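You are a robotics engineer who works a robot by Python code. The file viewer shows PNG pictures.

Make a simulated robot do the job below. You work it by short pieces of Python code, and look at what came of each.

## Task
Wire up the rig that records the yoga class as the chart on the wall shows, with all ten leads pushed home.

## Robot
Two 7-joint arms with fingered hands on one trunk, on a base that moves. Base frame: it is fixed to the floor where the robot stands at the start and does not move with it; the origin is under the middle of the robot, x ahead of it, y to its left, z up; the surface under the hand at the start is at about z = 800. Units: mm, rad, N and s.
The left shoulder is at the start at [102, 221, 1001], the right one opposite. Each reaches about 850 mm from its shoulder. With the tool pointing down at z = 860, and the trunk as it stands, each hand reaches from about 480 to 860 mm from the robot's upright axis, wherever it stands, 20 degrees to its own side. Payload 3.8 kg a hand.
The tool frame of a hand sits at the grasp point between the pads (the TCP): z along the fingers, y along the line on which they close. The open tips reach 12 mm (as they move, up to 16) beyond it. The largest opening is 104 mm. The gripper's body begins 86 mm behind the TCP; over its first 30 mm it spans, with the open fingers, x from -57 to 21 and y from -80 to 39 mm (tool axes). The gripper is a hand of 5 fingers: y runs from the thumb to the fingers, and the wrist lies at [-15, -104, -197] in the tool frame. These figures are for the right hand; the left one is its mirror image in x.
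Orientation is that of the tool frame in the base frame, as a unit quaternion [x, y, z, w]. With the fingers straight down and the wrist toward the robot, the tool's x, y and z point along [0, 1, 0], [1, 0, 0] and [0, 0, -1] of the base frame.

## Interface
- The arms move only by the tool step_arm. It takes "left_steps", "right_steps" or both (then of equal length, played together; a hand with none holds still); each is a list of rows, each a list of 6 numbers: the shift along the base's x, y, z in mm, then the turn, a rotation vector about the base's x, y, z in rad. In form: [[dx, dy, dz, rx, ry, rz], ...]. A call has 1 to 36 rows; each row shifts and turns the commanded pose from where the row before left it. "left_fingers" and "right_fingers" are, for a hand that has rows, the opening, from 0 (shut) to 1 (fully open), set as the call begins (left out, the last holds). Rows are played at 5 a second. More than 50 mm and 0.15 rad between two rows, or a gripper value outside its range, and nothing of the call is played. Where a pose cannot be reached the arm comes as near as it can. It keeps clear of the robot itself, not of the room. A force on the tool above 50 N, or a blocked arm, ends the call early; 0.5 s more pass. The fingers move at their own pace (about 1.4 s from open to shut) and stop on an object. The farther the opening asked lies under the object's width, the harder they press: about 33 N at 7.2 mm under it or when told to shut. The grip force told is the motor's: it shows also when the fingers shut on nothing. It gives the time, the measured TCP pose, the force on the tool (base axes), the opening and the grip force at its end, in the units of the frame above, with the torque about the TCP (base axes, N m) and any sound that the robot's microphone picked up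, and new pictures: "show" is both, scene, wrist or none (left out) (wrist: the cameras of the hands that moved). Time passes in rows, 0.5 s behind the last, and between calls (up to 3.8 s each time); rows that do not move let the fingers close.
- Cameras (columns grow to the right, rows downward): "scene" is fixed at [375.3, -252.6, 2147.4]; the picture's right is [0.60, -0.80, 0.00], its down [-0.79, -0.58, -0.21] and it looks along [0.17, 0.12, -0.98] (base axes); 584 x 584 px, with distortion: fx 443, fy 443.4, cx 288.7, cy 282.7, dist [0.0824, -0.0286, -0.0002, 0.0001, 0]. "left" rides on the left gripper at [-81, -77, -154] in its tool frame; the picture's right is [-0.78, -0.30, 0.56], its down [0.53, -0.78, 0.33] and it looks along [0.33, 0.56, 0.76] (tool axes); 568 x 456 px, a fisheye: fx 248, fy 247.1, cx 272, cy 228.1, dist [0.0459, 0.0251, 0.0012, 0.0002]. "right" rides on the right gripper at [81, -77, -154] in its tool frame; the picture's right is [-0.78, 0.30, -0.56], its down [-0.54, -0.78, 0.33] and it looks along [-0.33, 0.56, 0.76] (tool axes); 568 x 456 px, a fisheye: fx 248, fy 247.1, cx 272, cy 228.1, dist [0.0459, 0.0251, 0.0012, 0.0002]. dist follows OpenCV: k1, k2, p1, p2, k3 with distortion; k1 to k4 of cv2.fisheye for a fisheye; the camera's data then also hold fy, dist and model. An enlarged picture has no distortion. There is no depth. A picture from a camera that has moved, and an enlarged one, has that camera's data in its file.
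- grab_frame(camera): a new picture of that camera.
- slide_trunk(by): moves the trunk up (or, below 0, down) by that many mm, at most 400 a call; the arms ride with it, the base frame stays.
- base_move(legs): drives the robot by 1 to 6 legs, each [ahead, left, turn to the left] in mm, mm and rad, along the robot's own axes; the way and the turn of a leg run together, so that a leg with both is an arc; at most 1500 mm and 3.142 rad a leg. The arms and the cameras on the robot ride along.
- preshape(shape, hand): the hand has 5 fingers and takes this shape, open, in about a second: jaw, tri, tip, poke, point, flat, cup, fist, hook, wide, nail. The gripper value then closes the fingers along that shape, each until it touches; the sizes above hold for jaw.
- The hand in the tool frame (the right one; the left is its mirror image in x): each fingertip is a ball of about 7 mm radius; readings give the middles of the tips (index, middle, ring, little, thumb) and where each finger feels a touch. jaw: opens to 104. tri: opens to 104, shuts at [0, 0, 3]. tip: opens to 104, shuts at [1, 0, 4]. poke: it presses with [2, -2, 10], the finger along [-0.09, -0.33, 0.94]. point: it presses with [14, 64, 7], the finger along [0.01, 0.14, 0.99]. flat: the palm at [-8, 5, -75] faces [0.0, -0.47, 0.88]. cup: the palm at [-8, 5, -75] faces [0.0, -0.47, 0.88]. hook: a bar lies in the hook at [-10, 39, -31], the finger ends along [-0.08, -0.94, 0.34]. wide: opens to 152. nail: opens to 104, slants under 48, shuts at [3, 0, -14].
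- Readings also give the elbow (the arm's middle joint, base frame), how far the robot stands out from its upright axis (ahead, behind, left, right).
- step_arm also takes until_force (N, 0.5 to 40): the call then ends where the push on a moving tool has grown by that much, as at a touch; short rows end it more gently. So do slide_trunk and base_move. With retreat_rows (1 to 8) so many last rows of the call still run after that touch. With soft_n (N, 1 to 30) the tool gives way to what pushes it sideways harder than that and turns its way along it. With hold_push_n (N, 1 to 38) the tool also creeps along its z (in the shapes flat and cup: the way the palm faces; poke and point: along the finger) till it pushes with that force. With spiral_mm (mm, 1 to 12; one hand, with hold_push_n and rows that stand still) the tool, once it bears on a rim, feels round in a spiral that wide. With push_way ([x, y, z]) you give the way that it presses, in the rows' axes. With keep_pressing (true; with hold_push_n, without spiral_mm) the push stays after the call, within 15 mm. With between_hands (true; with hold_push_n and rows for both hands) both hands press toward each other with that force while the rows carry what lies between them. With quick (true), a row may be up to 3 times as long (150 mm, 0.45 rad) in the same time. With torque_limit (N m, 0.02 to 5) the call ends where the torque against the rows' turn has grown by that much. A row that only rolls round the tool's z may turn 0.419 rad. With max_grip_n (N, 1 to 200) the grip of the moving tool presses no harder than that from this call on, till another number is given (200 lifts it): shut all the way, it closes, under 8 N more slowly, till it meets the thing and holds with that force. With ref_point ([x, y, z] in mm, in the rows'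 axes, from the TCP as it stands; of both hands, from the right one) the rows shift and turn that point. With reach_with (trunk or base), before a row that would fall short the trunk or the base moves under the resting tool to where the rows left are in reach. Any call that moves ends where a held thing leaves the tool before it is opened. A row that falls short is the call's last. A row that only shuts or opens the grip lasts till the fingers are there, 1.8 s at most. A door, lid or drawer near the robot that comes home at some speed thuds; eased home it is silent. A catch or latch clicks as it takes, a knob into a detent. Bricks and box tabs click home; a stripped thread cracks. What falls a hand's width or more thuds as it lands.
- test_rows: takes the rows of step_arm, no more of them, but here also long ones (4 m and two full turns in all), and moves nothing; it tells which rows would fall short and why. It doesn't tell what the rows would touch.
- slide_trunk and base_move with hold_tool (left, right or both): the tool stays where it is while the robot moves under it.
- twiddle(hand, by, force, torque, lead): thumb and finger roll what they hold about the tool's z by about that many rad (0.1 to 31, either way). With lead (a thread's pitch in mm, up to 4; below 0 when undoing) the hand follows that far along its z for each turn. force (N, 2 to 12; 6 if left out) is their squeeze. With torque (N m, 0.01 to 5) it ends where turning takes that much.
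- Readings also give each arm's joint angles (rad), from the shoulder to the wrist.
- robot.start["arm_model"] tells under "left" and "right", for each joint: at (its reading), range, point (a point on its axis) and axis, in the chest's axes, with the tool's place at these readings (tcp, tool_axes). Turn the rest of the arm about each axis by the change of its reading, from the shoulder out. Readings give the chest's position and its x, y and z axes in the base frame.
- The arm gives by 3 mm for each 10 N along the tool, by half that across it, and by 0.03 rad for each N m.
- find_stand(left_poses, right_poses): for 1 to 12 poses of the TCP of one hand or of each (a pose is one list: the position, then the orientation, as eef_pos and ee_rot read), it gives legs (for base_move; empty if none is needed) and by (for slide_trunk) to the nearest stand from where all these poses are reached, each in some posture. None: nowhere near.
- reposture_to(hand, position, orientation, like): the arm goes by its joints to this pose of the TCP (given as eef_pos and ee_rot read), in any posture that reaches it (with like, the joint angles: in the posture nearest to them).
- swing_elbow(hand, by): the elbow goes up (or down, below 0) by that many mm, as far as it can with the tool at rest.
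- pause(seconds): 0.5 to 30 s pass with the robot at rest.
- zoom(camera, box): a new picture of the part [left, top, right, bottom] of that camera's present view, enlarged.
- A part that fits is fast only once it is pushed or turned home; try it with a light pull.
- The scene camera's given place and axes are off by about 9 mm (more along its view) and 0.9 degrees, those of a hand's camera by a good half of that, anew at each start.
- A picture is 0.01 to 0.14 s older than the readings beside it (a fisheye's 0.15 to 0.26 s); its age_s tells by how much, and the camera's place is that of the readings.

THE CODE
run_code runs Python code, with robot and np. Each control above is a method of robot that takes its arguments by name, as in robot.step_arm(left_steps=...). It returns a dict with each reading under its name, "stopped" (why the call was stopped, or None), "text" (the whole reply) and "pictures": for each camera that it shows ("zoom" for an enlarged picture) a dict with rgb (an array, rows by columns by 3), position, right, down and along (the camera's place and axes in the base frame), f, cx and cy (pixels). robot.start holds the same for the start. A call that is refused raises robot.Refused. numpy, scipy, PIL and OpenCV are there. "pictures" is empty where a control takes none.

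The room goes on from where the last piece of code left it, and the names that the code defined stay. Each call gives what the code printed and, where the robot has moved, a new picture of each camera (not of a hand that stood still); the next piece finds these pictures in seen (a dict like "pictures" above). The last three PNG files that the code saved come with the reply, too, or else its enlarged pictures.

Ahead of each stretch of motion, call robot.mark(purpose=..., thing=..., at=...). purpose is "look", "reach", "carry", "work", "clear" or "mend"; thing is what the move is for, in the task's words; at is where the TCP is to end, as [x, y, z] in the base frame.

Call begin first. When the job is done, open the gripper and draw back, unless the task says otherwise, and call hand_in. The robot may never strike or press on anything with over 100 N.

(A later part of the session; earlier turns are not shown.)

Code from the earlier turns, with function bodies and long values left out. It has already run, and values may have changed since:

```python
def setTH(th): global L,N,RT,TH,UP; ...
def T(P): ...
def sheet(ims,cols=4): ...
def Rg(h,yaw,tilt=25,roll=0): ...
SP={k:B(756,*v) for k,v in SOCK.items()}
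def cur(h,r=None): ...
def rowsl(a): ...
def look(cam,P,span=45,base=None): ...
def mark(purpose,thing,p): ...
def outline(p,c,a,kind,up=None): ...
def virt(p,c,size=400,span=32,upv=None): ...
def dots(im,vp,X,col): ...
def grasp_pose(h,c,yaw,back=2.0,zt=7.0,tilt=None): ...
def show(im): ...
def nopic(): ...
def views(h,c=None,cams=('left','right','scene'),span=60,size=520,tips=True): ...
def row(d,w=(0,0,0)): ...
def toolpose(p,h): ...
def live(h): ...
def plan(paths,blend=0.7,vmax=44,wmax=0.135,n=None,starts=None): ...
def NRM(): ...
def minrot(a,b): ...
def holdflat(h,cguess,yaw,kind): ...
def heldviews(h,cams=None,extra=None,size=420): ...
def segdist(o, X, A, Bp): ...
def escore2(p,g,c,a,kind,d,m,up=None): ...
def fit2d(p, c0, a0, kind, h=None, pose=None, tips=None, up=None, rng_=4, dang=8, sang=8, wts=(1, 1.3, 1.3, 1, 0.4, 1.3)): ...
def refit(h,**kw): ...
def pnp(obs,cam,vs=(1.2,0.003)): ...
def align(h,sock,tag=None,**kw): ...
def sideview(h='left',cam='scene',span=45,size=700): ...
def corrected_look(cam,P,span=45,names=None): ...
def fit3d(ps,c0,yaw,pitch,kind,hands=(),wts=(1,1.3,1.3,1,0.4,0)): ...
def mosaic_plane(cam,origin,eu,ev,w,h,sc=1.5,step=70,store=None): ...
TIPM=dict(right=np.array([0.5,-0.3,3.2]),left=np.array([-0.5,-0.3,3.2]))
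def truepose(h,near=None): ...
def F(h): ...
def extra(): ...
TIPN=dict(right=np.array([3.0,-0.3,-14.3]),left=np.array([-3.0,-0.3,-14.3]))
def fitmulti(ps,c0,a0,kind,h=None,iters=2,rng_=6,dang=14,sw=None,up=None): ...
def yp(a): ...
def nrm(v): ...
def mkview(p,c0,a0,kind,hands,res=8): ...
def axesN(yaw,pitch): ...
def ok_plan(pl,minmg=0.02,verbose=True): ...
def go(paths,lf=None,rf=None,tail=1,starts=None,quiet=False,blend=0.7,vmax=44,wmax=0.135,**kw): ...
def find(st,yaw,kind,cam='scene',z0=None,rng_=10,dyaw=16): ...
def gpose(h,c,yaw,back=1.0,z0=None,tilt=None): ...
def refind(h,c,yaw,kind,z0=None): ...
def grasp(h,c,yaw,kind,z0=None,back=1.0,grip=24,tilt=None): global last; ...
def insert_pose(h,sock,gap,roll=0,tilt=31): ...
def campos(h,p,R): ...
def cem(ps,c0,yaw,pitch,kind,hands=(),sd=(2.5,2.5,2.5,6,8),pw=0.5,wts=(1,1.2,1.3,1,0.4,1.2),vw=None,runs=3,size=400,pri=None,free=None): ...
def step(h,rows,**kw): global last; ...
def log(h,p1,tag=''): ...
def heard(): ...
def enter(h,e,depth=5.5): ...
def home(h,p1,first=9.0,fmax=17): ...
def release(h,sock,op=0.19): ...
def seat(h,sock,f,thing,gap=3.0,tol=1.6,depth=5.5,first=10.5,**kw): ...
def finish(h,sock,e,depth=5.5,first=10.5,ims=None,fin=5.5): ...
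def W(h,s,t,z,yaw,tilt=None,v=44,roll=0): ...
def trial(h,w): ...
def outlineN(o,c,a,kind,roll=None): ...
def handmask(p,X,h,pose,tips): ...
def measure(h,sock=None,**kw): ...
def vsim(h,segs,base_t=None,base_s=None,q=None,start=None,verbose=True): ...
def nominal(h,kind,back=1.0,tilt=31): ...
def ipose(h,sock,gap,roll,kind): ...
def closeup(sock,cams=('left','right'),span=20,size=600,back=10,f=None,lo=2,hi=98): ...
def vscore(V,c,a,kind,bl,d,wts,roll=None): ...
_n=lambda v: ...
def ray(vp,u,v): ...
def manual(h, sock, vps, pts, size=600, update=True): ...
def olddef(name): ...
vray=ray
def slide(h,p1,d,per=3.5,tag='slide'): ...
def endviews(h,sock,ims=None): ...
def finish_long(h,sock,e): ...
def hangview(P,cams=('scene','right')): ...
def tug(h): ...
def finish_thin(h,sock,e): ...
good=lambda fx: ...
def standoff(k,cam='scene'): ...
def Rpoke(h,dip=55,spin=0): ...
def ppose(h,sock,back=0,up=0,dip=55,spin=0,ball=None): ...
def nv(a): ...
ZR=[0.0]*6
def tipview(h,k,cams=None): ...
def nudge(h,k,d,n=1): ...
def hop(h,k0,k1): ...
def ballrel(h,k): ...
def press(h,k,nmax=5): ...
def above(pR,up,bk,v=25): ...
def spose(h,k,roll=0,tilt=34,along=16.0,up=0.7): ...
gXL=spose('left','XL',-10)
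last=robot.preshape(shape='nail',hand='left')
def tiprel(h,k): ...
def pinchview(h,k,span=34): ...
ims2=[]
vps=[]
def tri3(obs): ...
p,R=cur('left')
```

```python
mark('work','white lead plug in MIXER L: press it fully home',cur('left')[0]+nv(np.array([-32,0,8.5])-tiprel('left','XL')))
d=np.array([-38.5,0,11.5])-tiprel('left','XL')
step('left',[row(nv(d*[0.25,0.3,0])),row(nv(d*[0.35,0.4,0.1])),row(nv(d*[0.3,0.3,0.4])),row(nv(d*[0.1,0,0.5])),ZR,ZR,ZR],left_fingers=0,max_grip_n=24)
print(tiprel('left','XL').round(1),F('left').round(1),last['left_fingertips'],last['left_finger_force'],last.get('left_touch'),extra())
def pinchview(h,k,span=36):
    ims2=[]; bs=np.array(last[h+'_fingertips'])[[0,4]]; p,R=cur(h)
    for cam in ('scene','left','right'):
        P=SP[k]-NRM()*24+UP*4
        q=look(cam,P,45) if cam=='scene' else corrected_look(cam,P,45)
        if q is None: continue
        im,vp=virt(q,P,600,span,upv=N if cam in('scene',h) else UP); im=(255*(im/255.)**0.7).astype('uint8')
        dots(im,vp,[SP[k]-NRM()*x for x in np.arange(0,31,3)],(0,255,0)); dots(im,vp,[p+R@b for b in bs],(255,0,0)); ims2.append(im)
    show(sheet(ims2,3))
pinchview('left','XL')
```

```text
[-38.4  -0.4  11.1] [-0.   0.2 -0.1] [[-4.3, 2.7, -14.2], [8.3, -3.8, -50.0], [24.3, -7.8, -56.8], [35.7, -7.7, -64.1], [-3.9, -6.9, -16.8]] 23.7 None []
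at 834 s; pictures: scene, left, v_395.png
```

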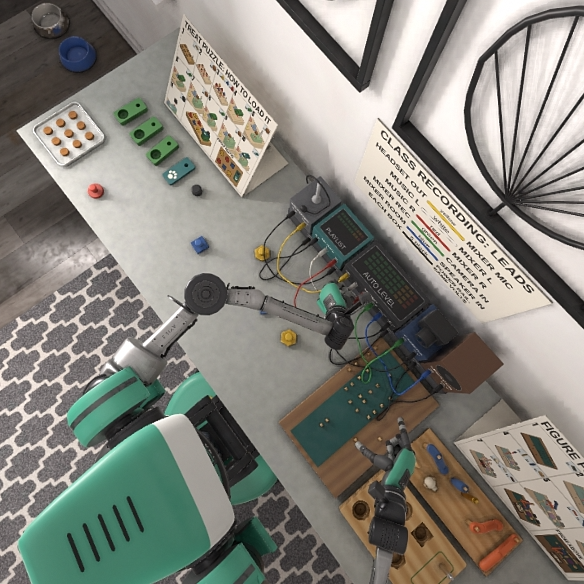

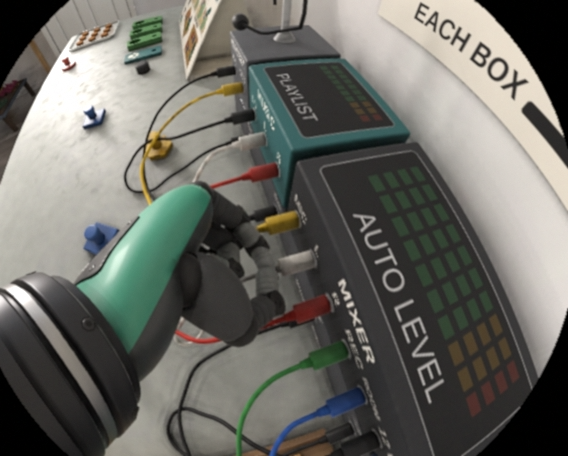

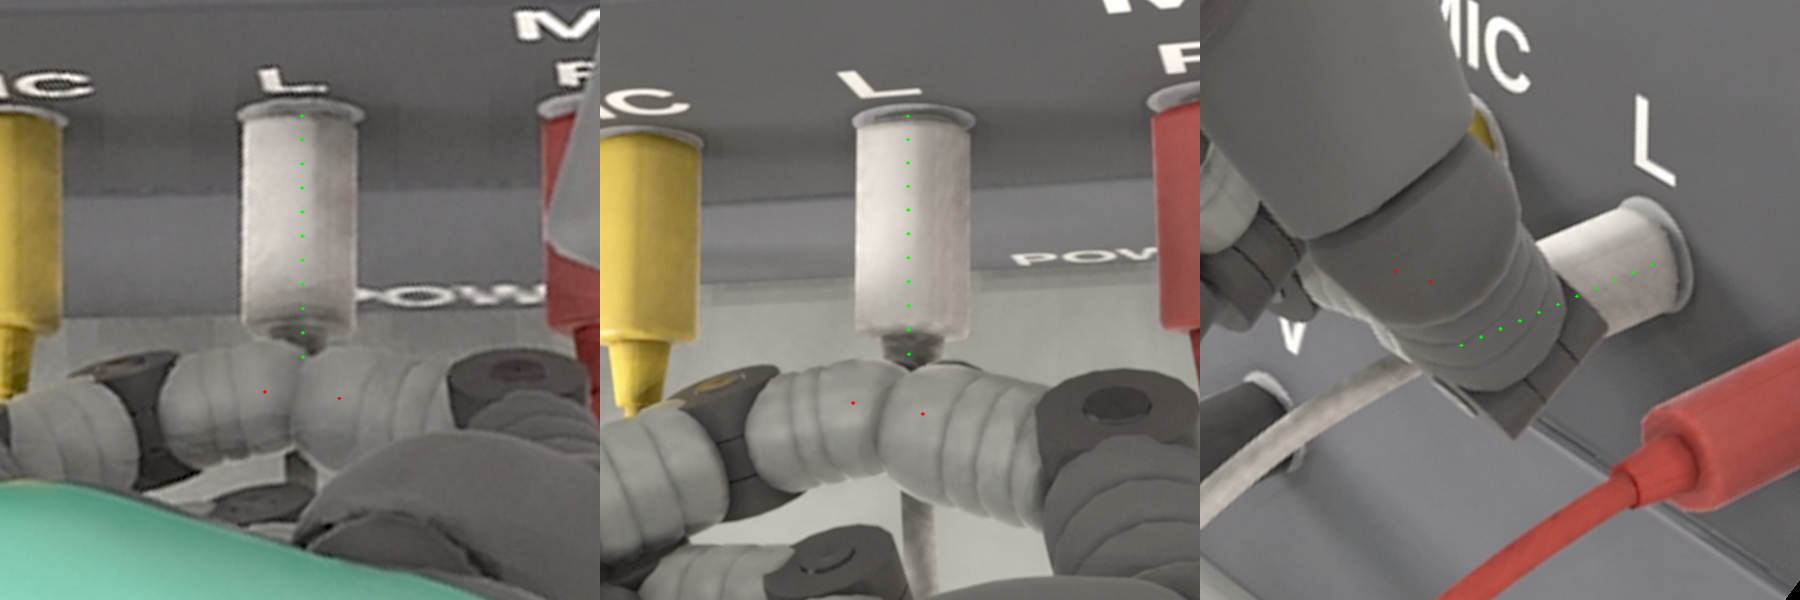

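```python
def nudge(h,k,d,n=1):
    step(h,[row(nv(np.array(d,float)/n))]*n+[ZR]*2)
    print(k,tiprel(h,k).round(1),'F',F(h).round(1),np.array(last[h+'_fingertips'])[[0,4]].ravel(),last.get(h+'_touch'),extra())
def press(h,k,nmax=5,ft=11.9):
    prev=-F(h)[0]
    for i in range(nmax):
        f=F(h)
        if -f[0]>ft or abs(f[2])>9 or abs(f[1])>5 or tiprel(h,k)[0]>-25.5 or -f[0]<prev-1.5: break
        prev=-f[0]; dx=float(np.clip((13.3+f[0])/1.6,1.3,3.0)); want=max(2.5,0.4*(-f[0]+1.6*dx))
        nudge(h,k,[dx,0,-float(np.clip((want-f[2])/1.8,0.0,1.6))])
nudge('left','XL',[4.5,0.3,-4.6],2)
pinchview('left','XL')
```

```text
XL [-35.2  -0.4   7.7] F [-2.2 -0.1  3. ] [ -6.2   2.2 -14.1  -2.1  -7.6 -14.8] None []
at 840 s; pictures: scene, left, v_398.png
```

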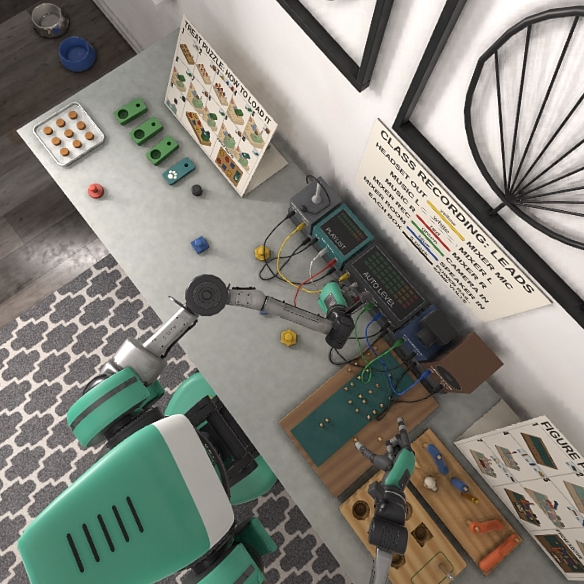

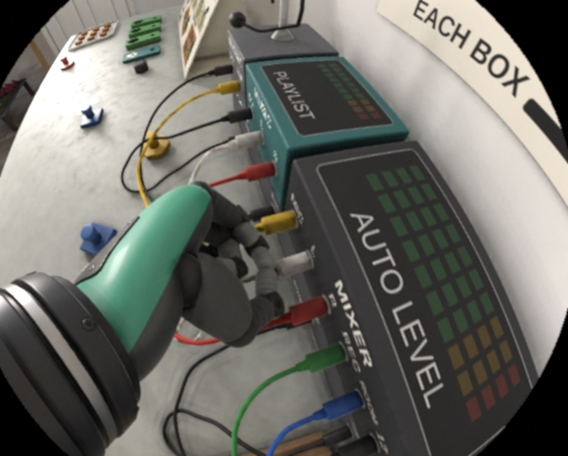

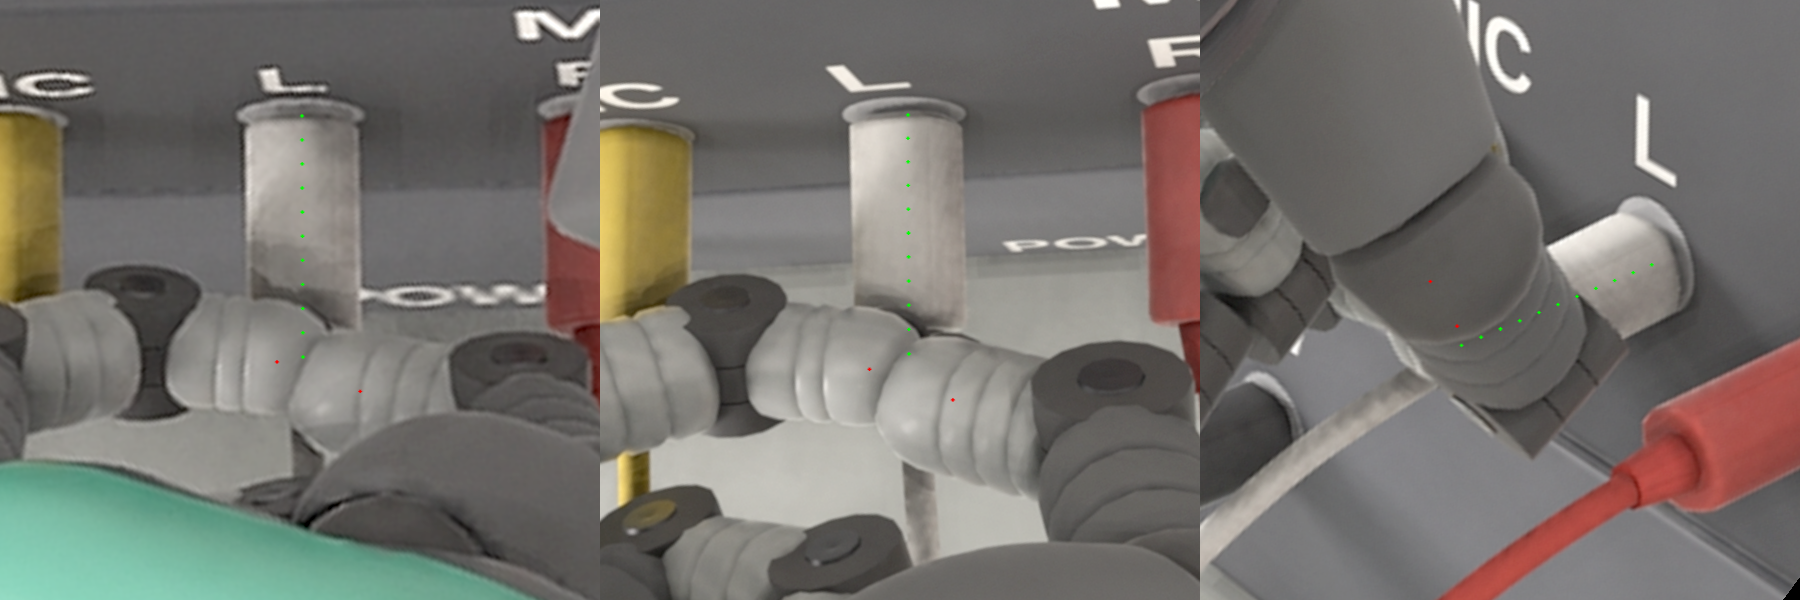

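```python
press('left','XL',nmax=4)
pinchview('left','XL')
```

```text
XL [-34.8   0.2   8.1] F [-6.7  1.2  2.5] [ -4.8   3.  -14.6  -2.3  -7.  -16.5] None []
XL [-31.3  -0.6   9.4] F [-9.6  2.   4.9] [ -4.1   2.9 -15.   -2.3  -7.  -16.5] [[-3.0, 0.4, -9.1], None, None, None, None] []
XL [-29.5  -0.2   9.4] F [-6.9  1.6  8.4] [ -5.3   3.3 -14.8  -2.3  -7.  -16.5] None []
at 847 s; pictures: scene, left, v_401.png
```

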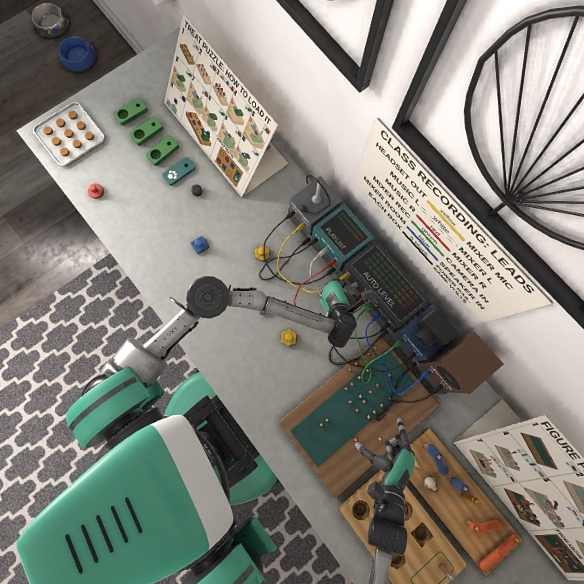

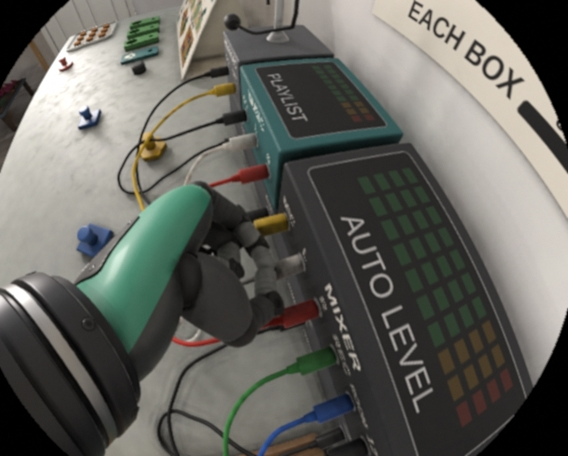

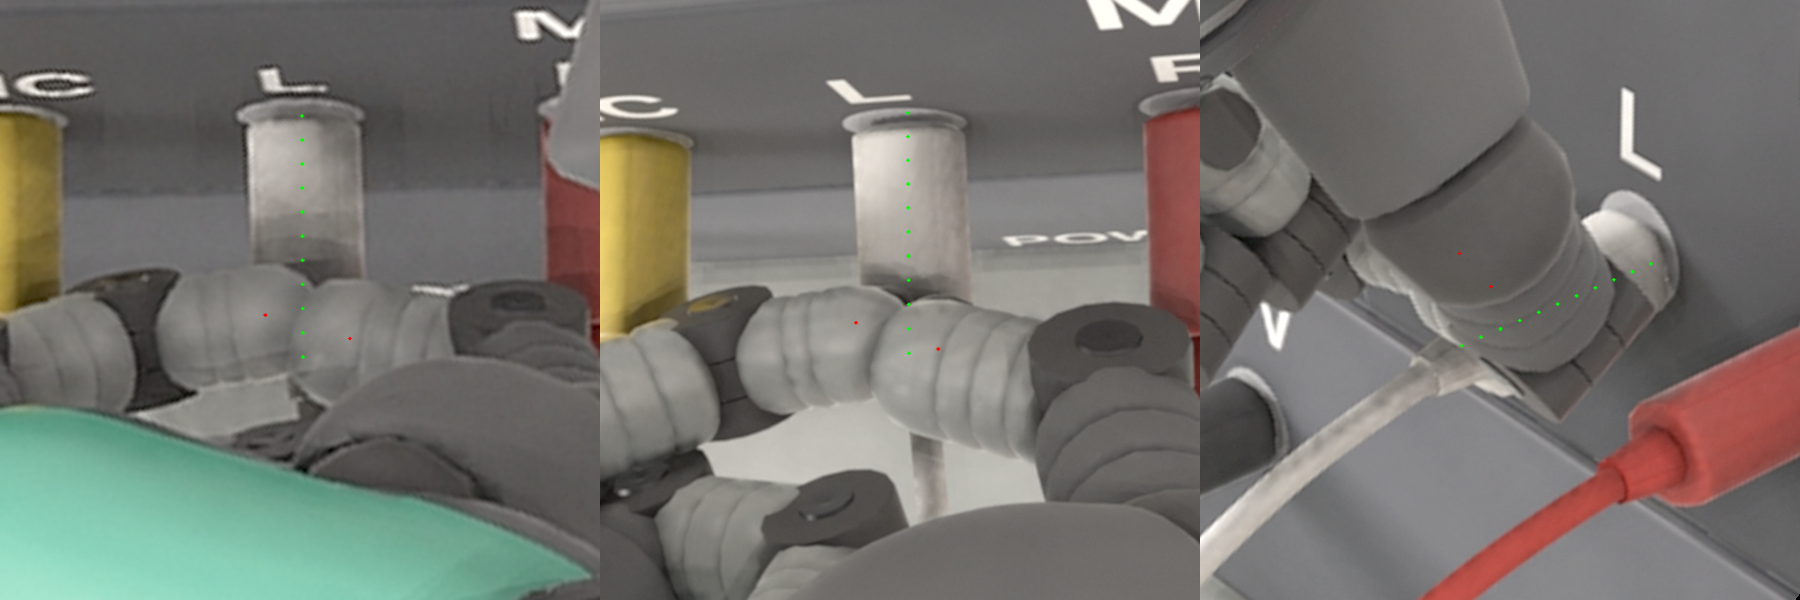

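```python
print(TIPM)
def tpose(h,k,roll=0,tilt=34,along=36.0,up=0.0):
    R=Rg(h,0,tilt,roll); return SP[k]-NRM()*along+UP*up-R@TIPM[h],R
gXL=tpose('left','XL',-5)
mark('mend','white lead plug in MIXER L: tips rode over its shoulder, grip it on the axis instead',gXL[0])
p,R=cur('left')
go({'left':[(p+nv([-7,0,6]),R,8),above(gXL,48,20,20)]},tail=0)
print(extra())
last=robot.preshape(shape='tip',hand='left')
go({'left':[above(gXL,40,8,6),above(gXL,19,2,6)]},lf=0.15,tail=3)
print(last['left_finger_gap'],last['left_fingertips'],last['left_shape'])
def tiprel(h,k):
    p,R=cur(h); pp,RR=live(h); b=TIPM[h] if last[h+'_shape']=='tip' else TIPN[h]; d=(p+R@b+pp+RR@b)/2-SP[k]; n=NRM(); return np.array([d@n,d@np.cross(UP,n),d@UP])
print(tiprel('left','XL')); pinchview('left','XL',42)
```

```text
{'right': array([ 0.5, -0.3,  3.2]), 'left': array([-0.5, -0.3,  3.2])}
left sim err 0.0 margin,row,joint (0.37, 7, 6) q [ 2.01  0.29 -1.96  1.45 -1.98  1.64 -0.2 ] elbow [ 409.  119. 1188.]
left T [712.9 -58.4 946. ] yaw 0.1 pitch 2.6 F [ 0.3 -0.1  0.1] gap 0.0 grip 23.8 q [ 1.9   0.31 -1.82  1.44 -2.1   1.71 -0.24]
  t 849.0 stopped: None | left joints allow a turn about the tool's z of: [1.571, -4.189]
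[]
left sim err 0.0 margin,row,joint (0.32, 0, 6) q [ 1.95  0.24 -1.98  1.36 -2.01  1.59 -0.21] elbow [ 418.  106. 1170.]
left T [727.5 -59.8 924.1] yaw 0.2 pitch 3.0 F [ 0.2 -0.4 -0.2] gap 15.2 grip 0.1 q [ 1.85  0.28 -1.84  1.36 -2.13  1.66 -0.25]
  t 854.3 stopped: None | left_mean force: [0.0, -0.09, 0.0] | right_mean force: [-0.37, 0.04, 0.17] | left joints allow a turn about the tool's z of: [1.396, -4.189]
15.2 [[0.5, 14.1, 4.5], [8.9, -3.0, -47.3], [24.5, -7.2, -55.5], [35.2, -8.2, -61.9], [-0.5, -15.6, 3.1]] tip
[-37.73   1.39  21.62]
at 857 s; pictures: scene, left, v_404.png
```

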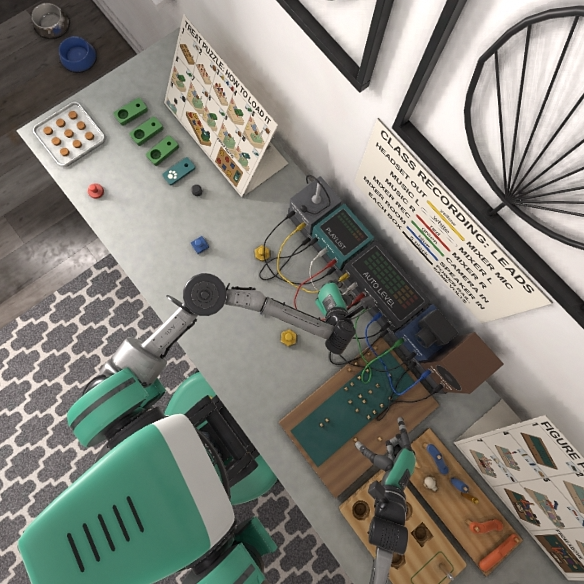

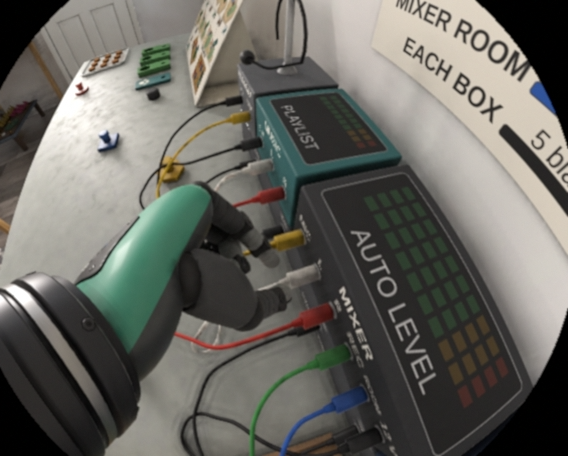

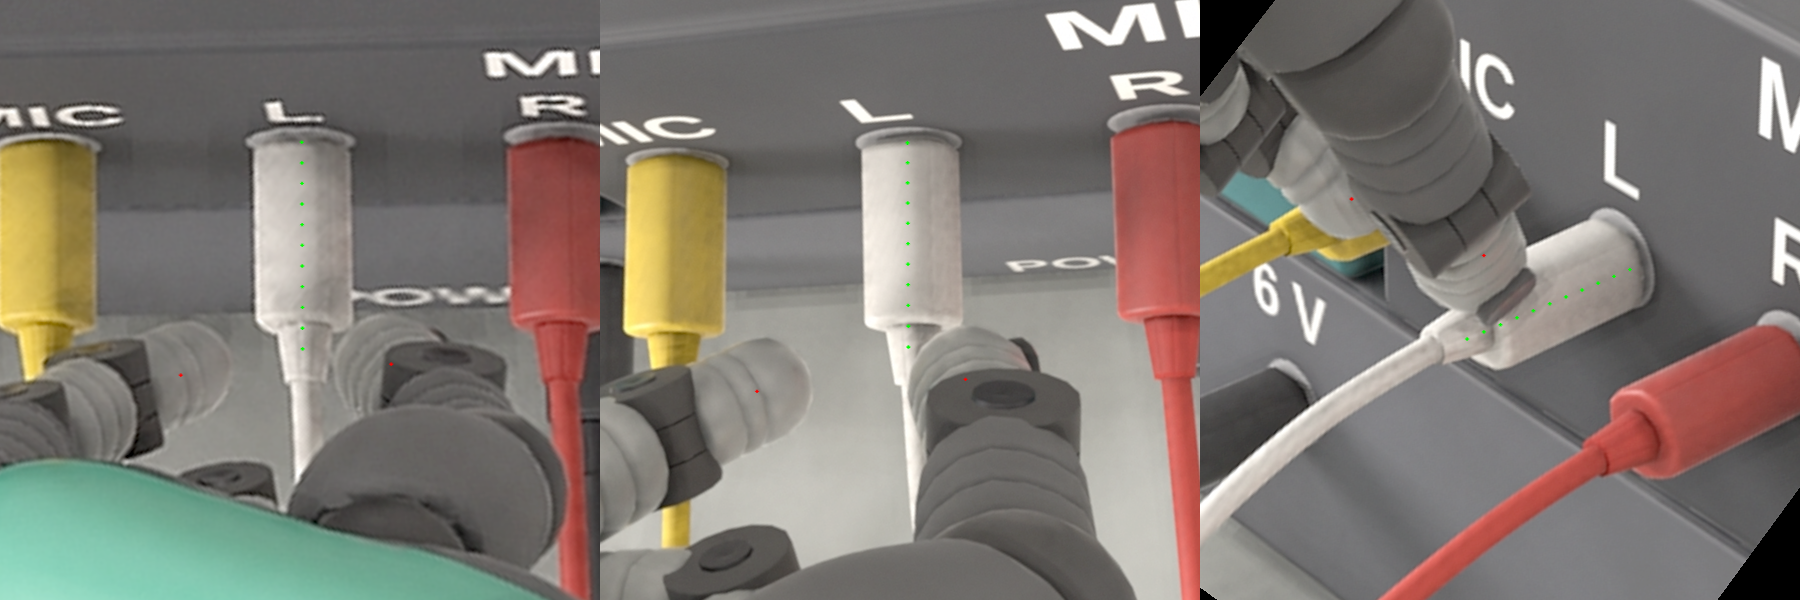

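```python
mark('work','white lead plug in MIXER L: press it fully home',gXL[0]+nv([3,0,0]))
d=np.array([-35.3,-0.2,-1.0])-tiprel('left','XL')
step('left',[row(nv(d*[0.3,0.5,0.3])),row(nv(d*[0.3,0.5,0.35])),row(nv(d*[0.2,0,0.25])),row(nv(d*[0.2,0,0.1])),ZR])
print(tiprel('left','XL').round(1),F('left').round(1),extra())
if np.linalg.norm(F('left'))<3 and abs(tiprel('left','XL')[2])<1.8:
    step('left',[ZR]*2,left_fingers=0,max_grip_n=16)
    print(tiprel('left','XL').round(1),F('left').round(1),last['left_finger_gap'],last['left_finger_force'],np.array(last['left_fingertips'])[[0,4]].ravel(),last.get('left_touch'),extra())
pinchview('left','XL',36)
```

```text
[-34.8  -0.9  -2.5] [0.  0.3 0.7] []
at 860 s; pictures: scene, left, v_407.png
```

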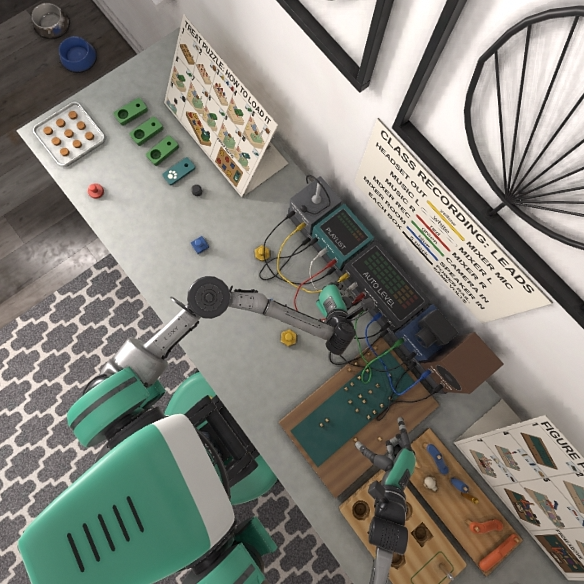

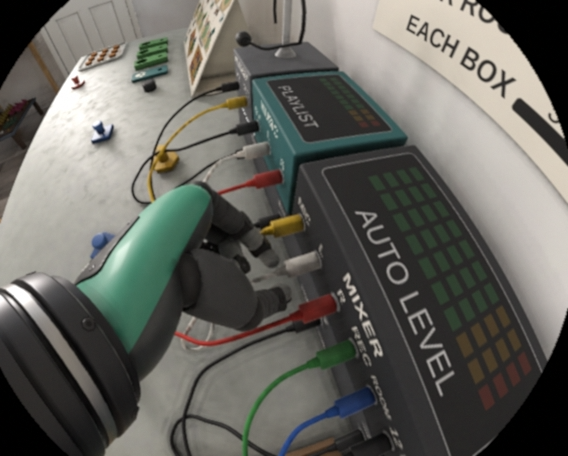

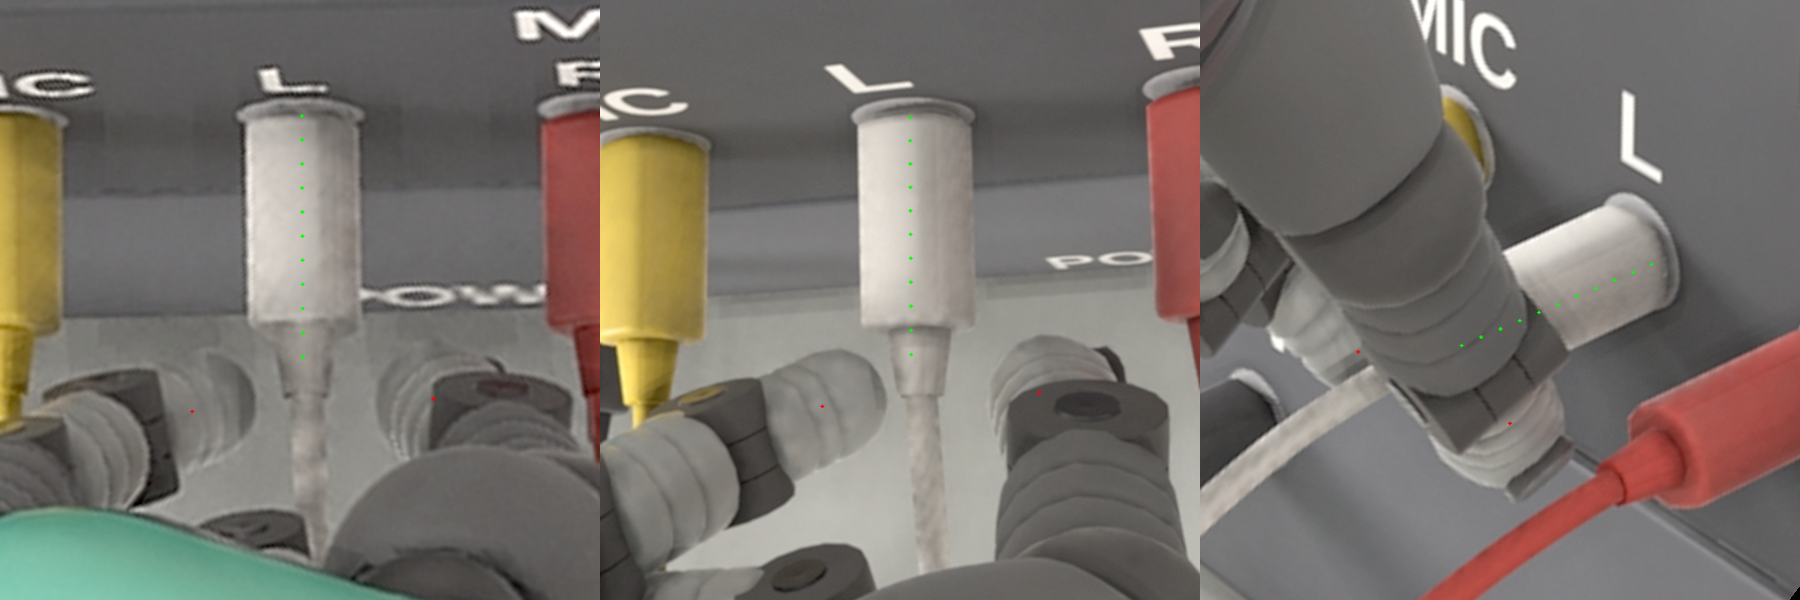

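```python
step('left',[row(nv([1.2,0.5,1.8])),ZR],left_fingers=0.15)
print(tiprel('left','XL').round(1))
step('left',[ZR]*2,left_fingers=0,max_grip_n=16)
def hs(h,k): print(k,tiprel(h,k).round(1),'F',F(h).round(1),'gap',last[h+'_finger_gap'],'grip',last[h+'_finger_force'],np.array(last[h+'_fingertips'])[[0,4]].ravel(),last.get(h+'_touch'),extra())
hs('left','XL')
def axpush(h,k,ft=12.0,nmax=5):
    s0=tiprel(h,k)[0]
    for i in range(nmax):
        f=F(h)
        if -f[0]>ft or np.linalg.norm(f[1:])>7 or tiprel(h,k)[0]>-27 or last[h+'_finger_gap']<1.0: break
        dx=float(np.clip((13.5+f[0])/1.8,1.3,4.5)); n=2 if dx>2.5 else 1
        step(h,[row(nv([dx/n,0,0]))]*n+[ZR]*2); hs(h,k)
if last['left_finger_gap']>1.5 and np.linalg.norm(F('left'))<6: axpush('left','XL')
pinchview('left','XL',36)
```

```text
[-33.4  -0.3  -0.1]
XL [-34.2   0.1  -0.4] F [-0.7  0.3  0.2] gap 0.0 grip 15.9 [-0.8  6.9  3.6  0.1 -7.7  2.8] [[-2.0, 2.4, 4.2], None, None, None, [-1.2, -3.5, 3.0]] []
at 867 s; pictures: scene, left, v_410.png
```

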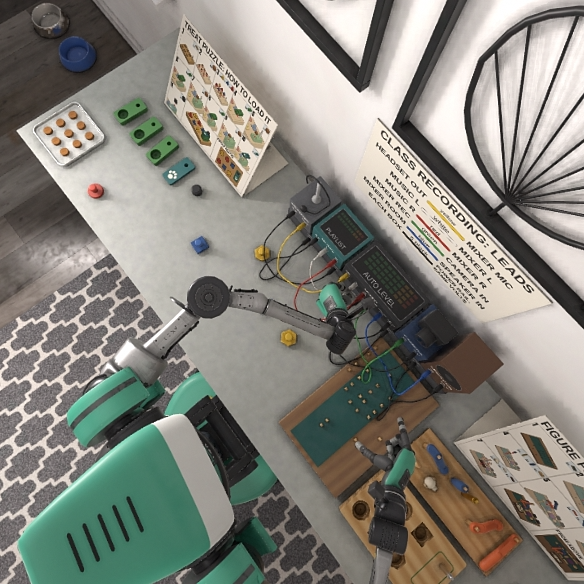

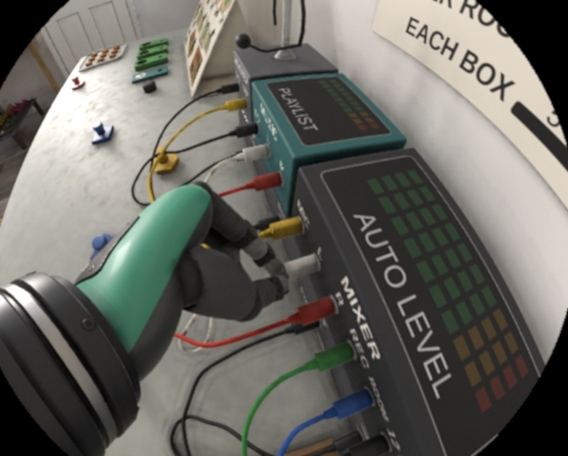

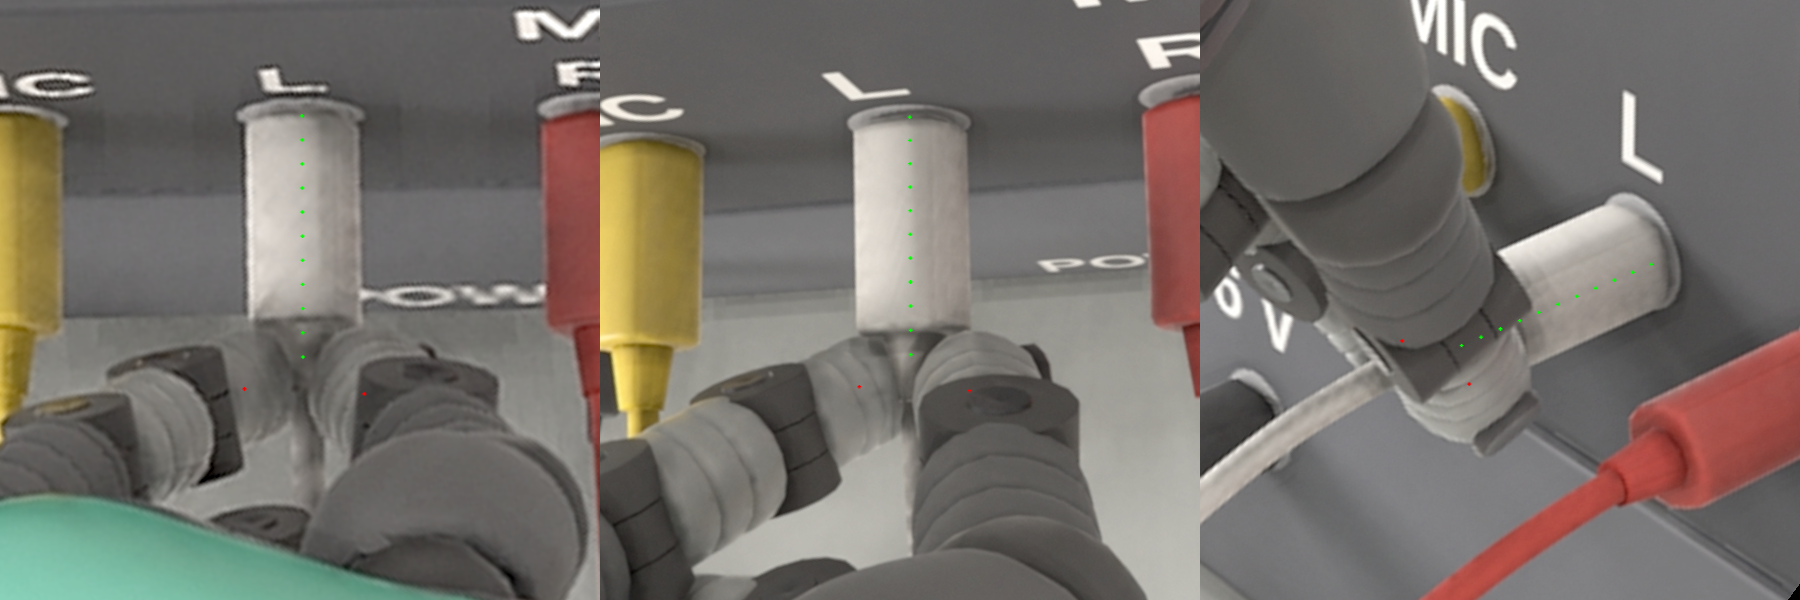

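```python
def axpush(h,k,ft=12.0,nmax=5):
    prev=-99
    for i in range(nmax):
        f=F(h)
        if -f[0]>ft or np.linalg.norm(f[1:])>7 or tiprel(h,k)[0]>-27 or last.get(h+'_touch') is None or -f[0]<prev-2: break
        prev=-f[0]; dx=float(np.clip((13.5+f[0])/1.8,1.3,4.5)); n=2 if dx>2.5 else 1
        step(h,[row(nv([dx/n,0,0]))]*n+[ZR]*2); hs(h,k)
axpush('left','XL')
pinchview('left','XL',36)
```

```text
XL [-32.5   0.4   0.5] F [-8.3  1.1  0.3] gap 0.0 grip 16.4 [-0.8  6.9  3.6  1.4 -8.2  3. ] [[-2.3, 2.6, 3.7], None, None, None, [0.5, -2.8, 3.4]] []
XL [-31.5   0.1   0.3] F [-12.2   2.    0.2] gap 0.0 grip 16.2 [-1.   6.5  5.1  1.4 -8.2  3. ] [[-2.1, 4.6, 3.8], None, None, None, [1.4, -2.8, 0.6]] []
at 873 s; pictures: scene, v_413.png
```

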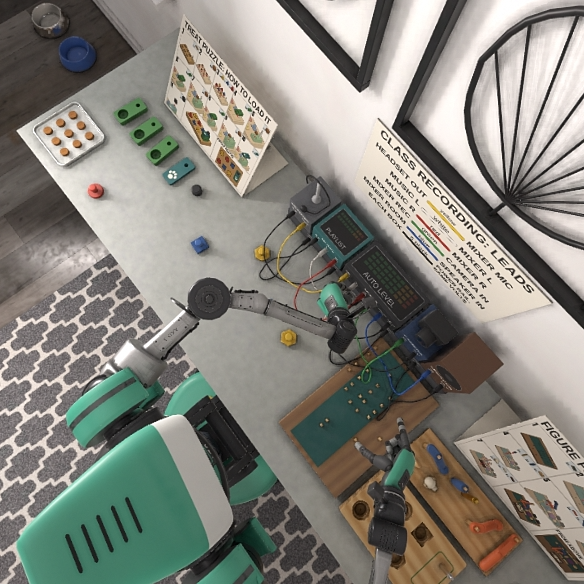

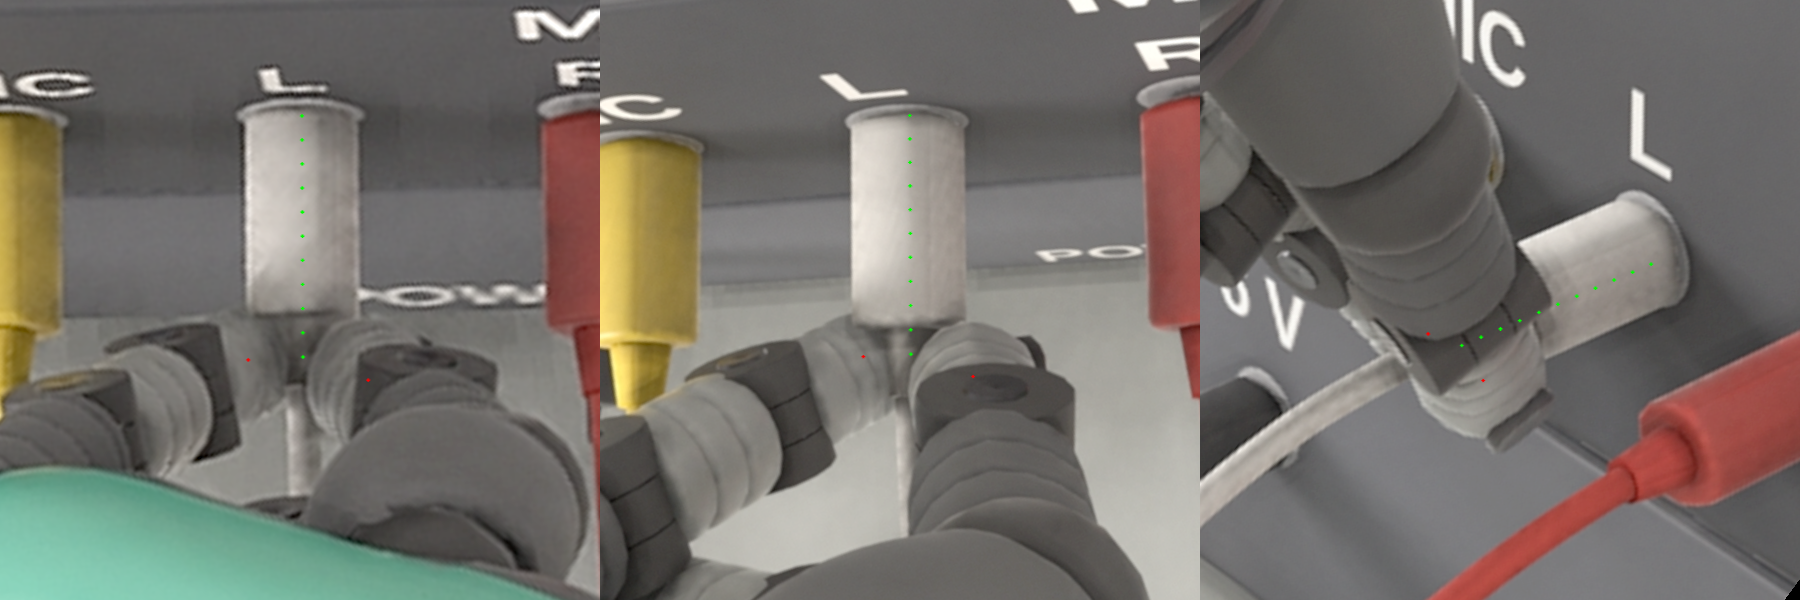

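```python
gXR=tpose('left','XR',-5,along=34.5)
mark('clear','white lead plug in MIXER L',cur('left')[0]+nv([-5,0,20]))
step('left',[row(nv([-3,0,0])),row(nv([-3,0,0]))]); print(F('left').round(1))
step('left',[ZR,ZR],left_fingers=0.15); print(F('left').round(1),last['left_finger_gap'],tiprel('left','XL').round(1))
mark('reach','red lead plug in MIXER R: grip it to press it fully home',gXR[0])
d=np.array([-34.6,0,0.2])-tiprel('left','XR')
rows=[[-1,0,7],[-1,0,9],[0,0.15*d[1],7],[0,0.35*d[1],1],[0,0.35*d[1],-1],[0,0.15*d[1],-7],[1,0,-9],[1+d[0],0,-5+d[2]*0.5],[0,0,-2+d[2]*0.5]]
step('left',[row(nv(r)) for r in rows]+[ZR]*2); hs('left','XR')
pinchview('left','XR',42)
```

```text
[-2.   1.   0.8]
[-0.7  0.  -0.1] 17.3 [-32.1   0.7   1.1]
XR [-34.4   0.2  -1.5] F [ 0.2 -0.1  0.4] gap 17.3 grip 0.0 [ -1.2  14.9   4.4  -0.3 -16.4   3.3] None []
at 880 s; pictures: scene, left, v_416.png
```

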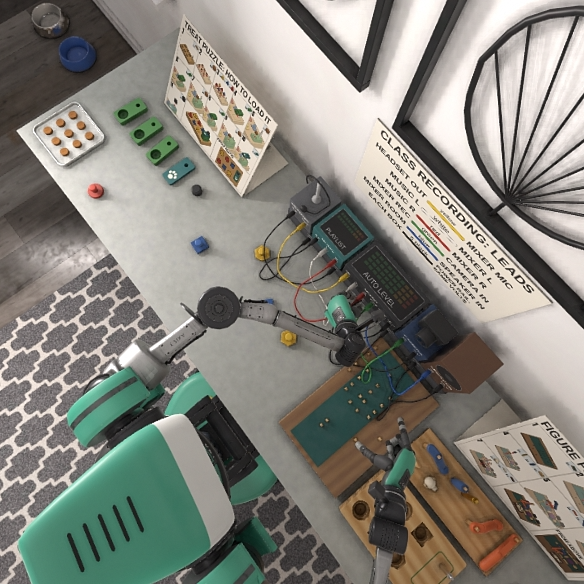

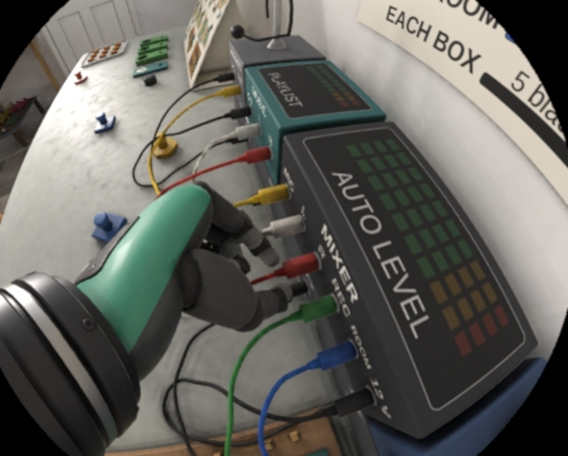

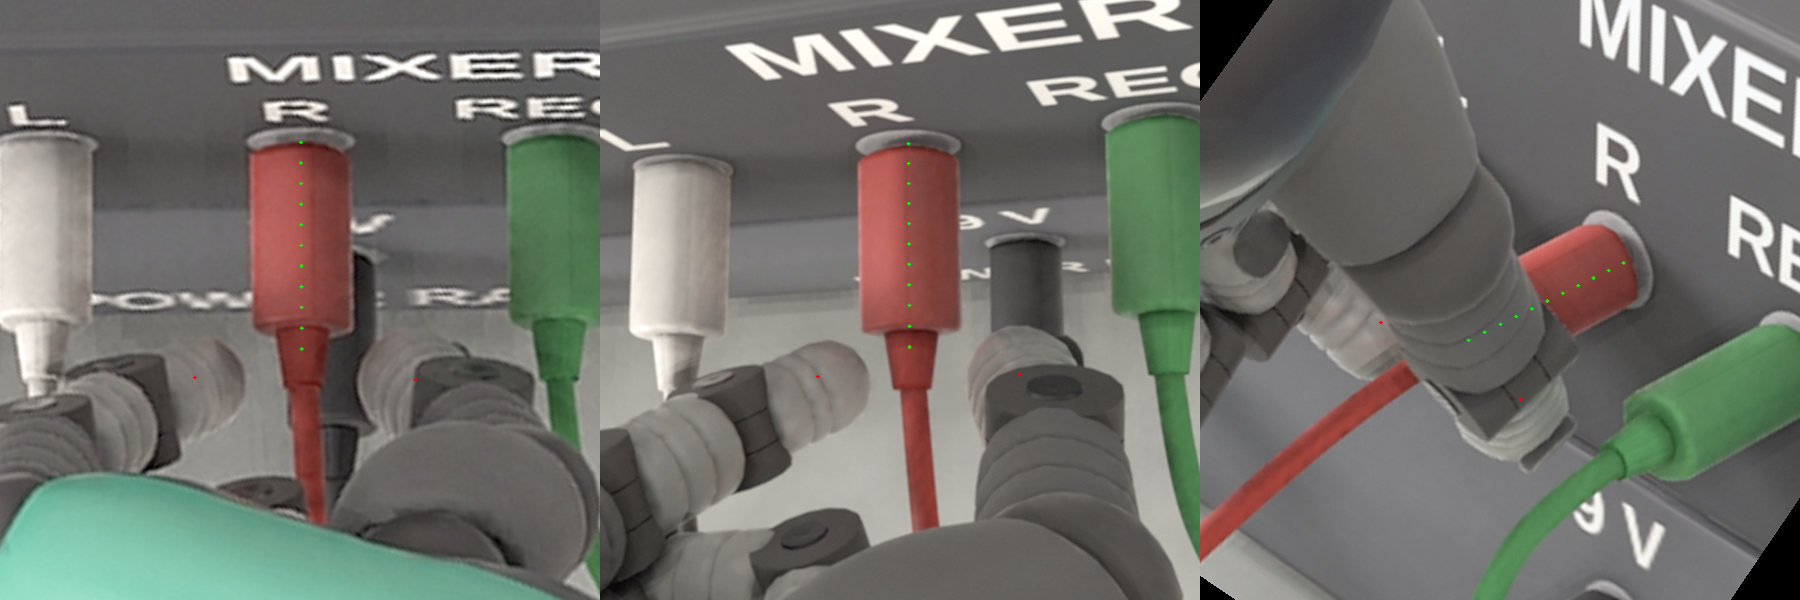

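```python
mark('work','red lead plug in MIXER R: press it fully home',gXR[0]+nv([3,0,0]))
step('left',[row(nv([0,0,1.0])),ZR,ZR],left_fingers=0,max_grip_n=16); hs('left','XR')
if last['left_finger_force']<12: step('left',[ZR,ZR]); hs('left','XR')
if np.linalg.norm(F('left'))<6: axpush('left','XR')
pinchview('left','XR',36)
```

```text
XR [-35.6  -0.5  -0.5] F [-0.1  0.4 -0.2] gap 2.7 grip 14.9 [-0.8  7.6  3.4  0.3 -9.7  3.1] [[-3.0, 3.6, 3.2], None, None, None, [-1.5, -3.8, 3.3]] []
XR [-33.5  -1.    0.6] F [-8.   0.8 -0.1] gap 0.0 grip 16.4 [-0.8  6.4  3.9  0.5 -7.2  2.6] [[-3.1, 2.8, 2.1], None, None, None, [-1.3, -3.1, 0.8]] []
XR [-32.3  -0.6  -0.9] F [-11.4   1.7  -0.3] gap 0.0 grip 15.8 [-1.   4.7  3.9  2.5 -6.7  2.1] [[-2.8, 3.4, 3.1], None, None, None, [-0.5, -3.1, -0.9]] []
XR [-31.9   0.2  -1.4] F [-12.8   1.7  -0.3] gap 0.0 grip 16.3 [-1.3  4.9  4.   2.5 -6.7  2.1] [[-4.4, 3.0, 3.3], None, None, None, [0.1, -3.0, -2.3]] []
at 887 s; pictures: scene, left, v_419.png
```

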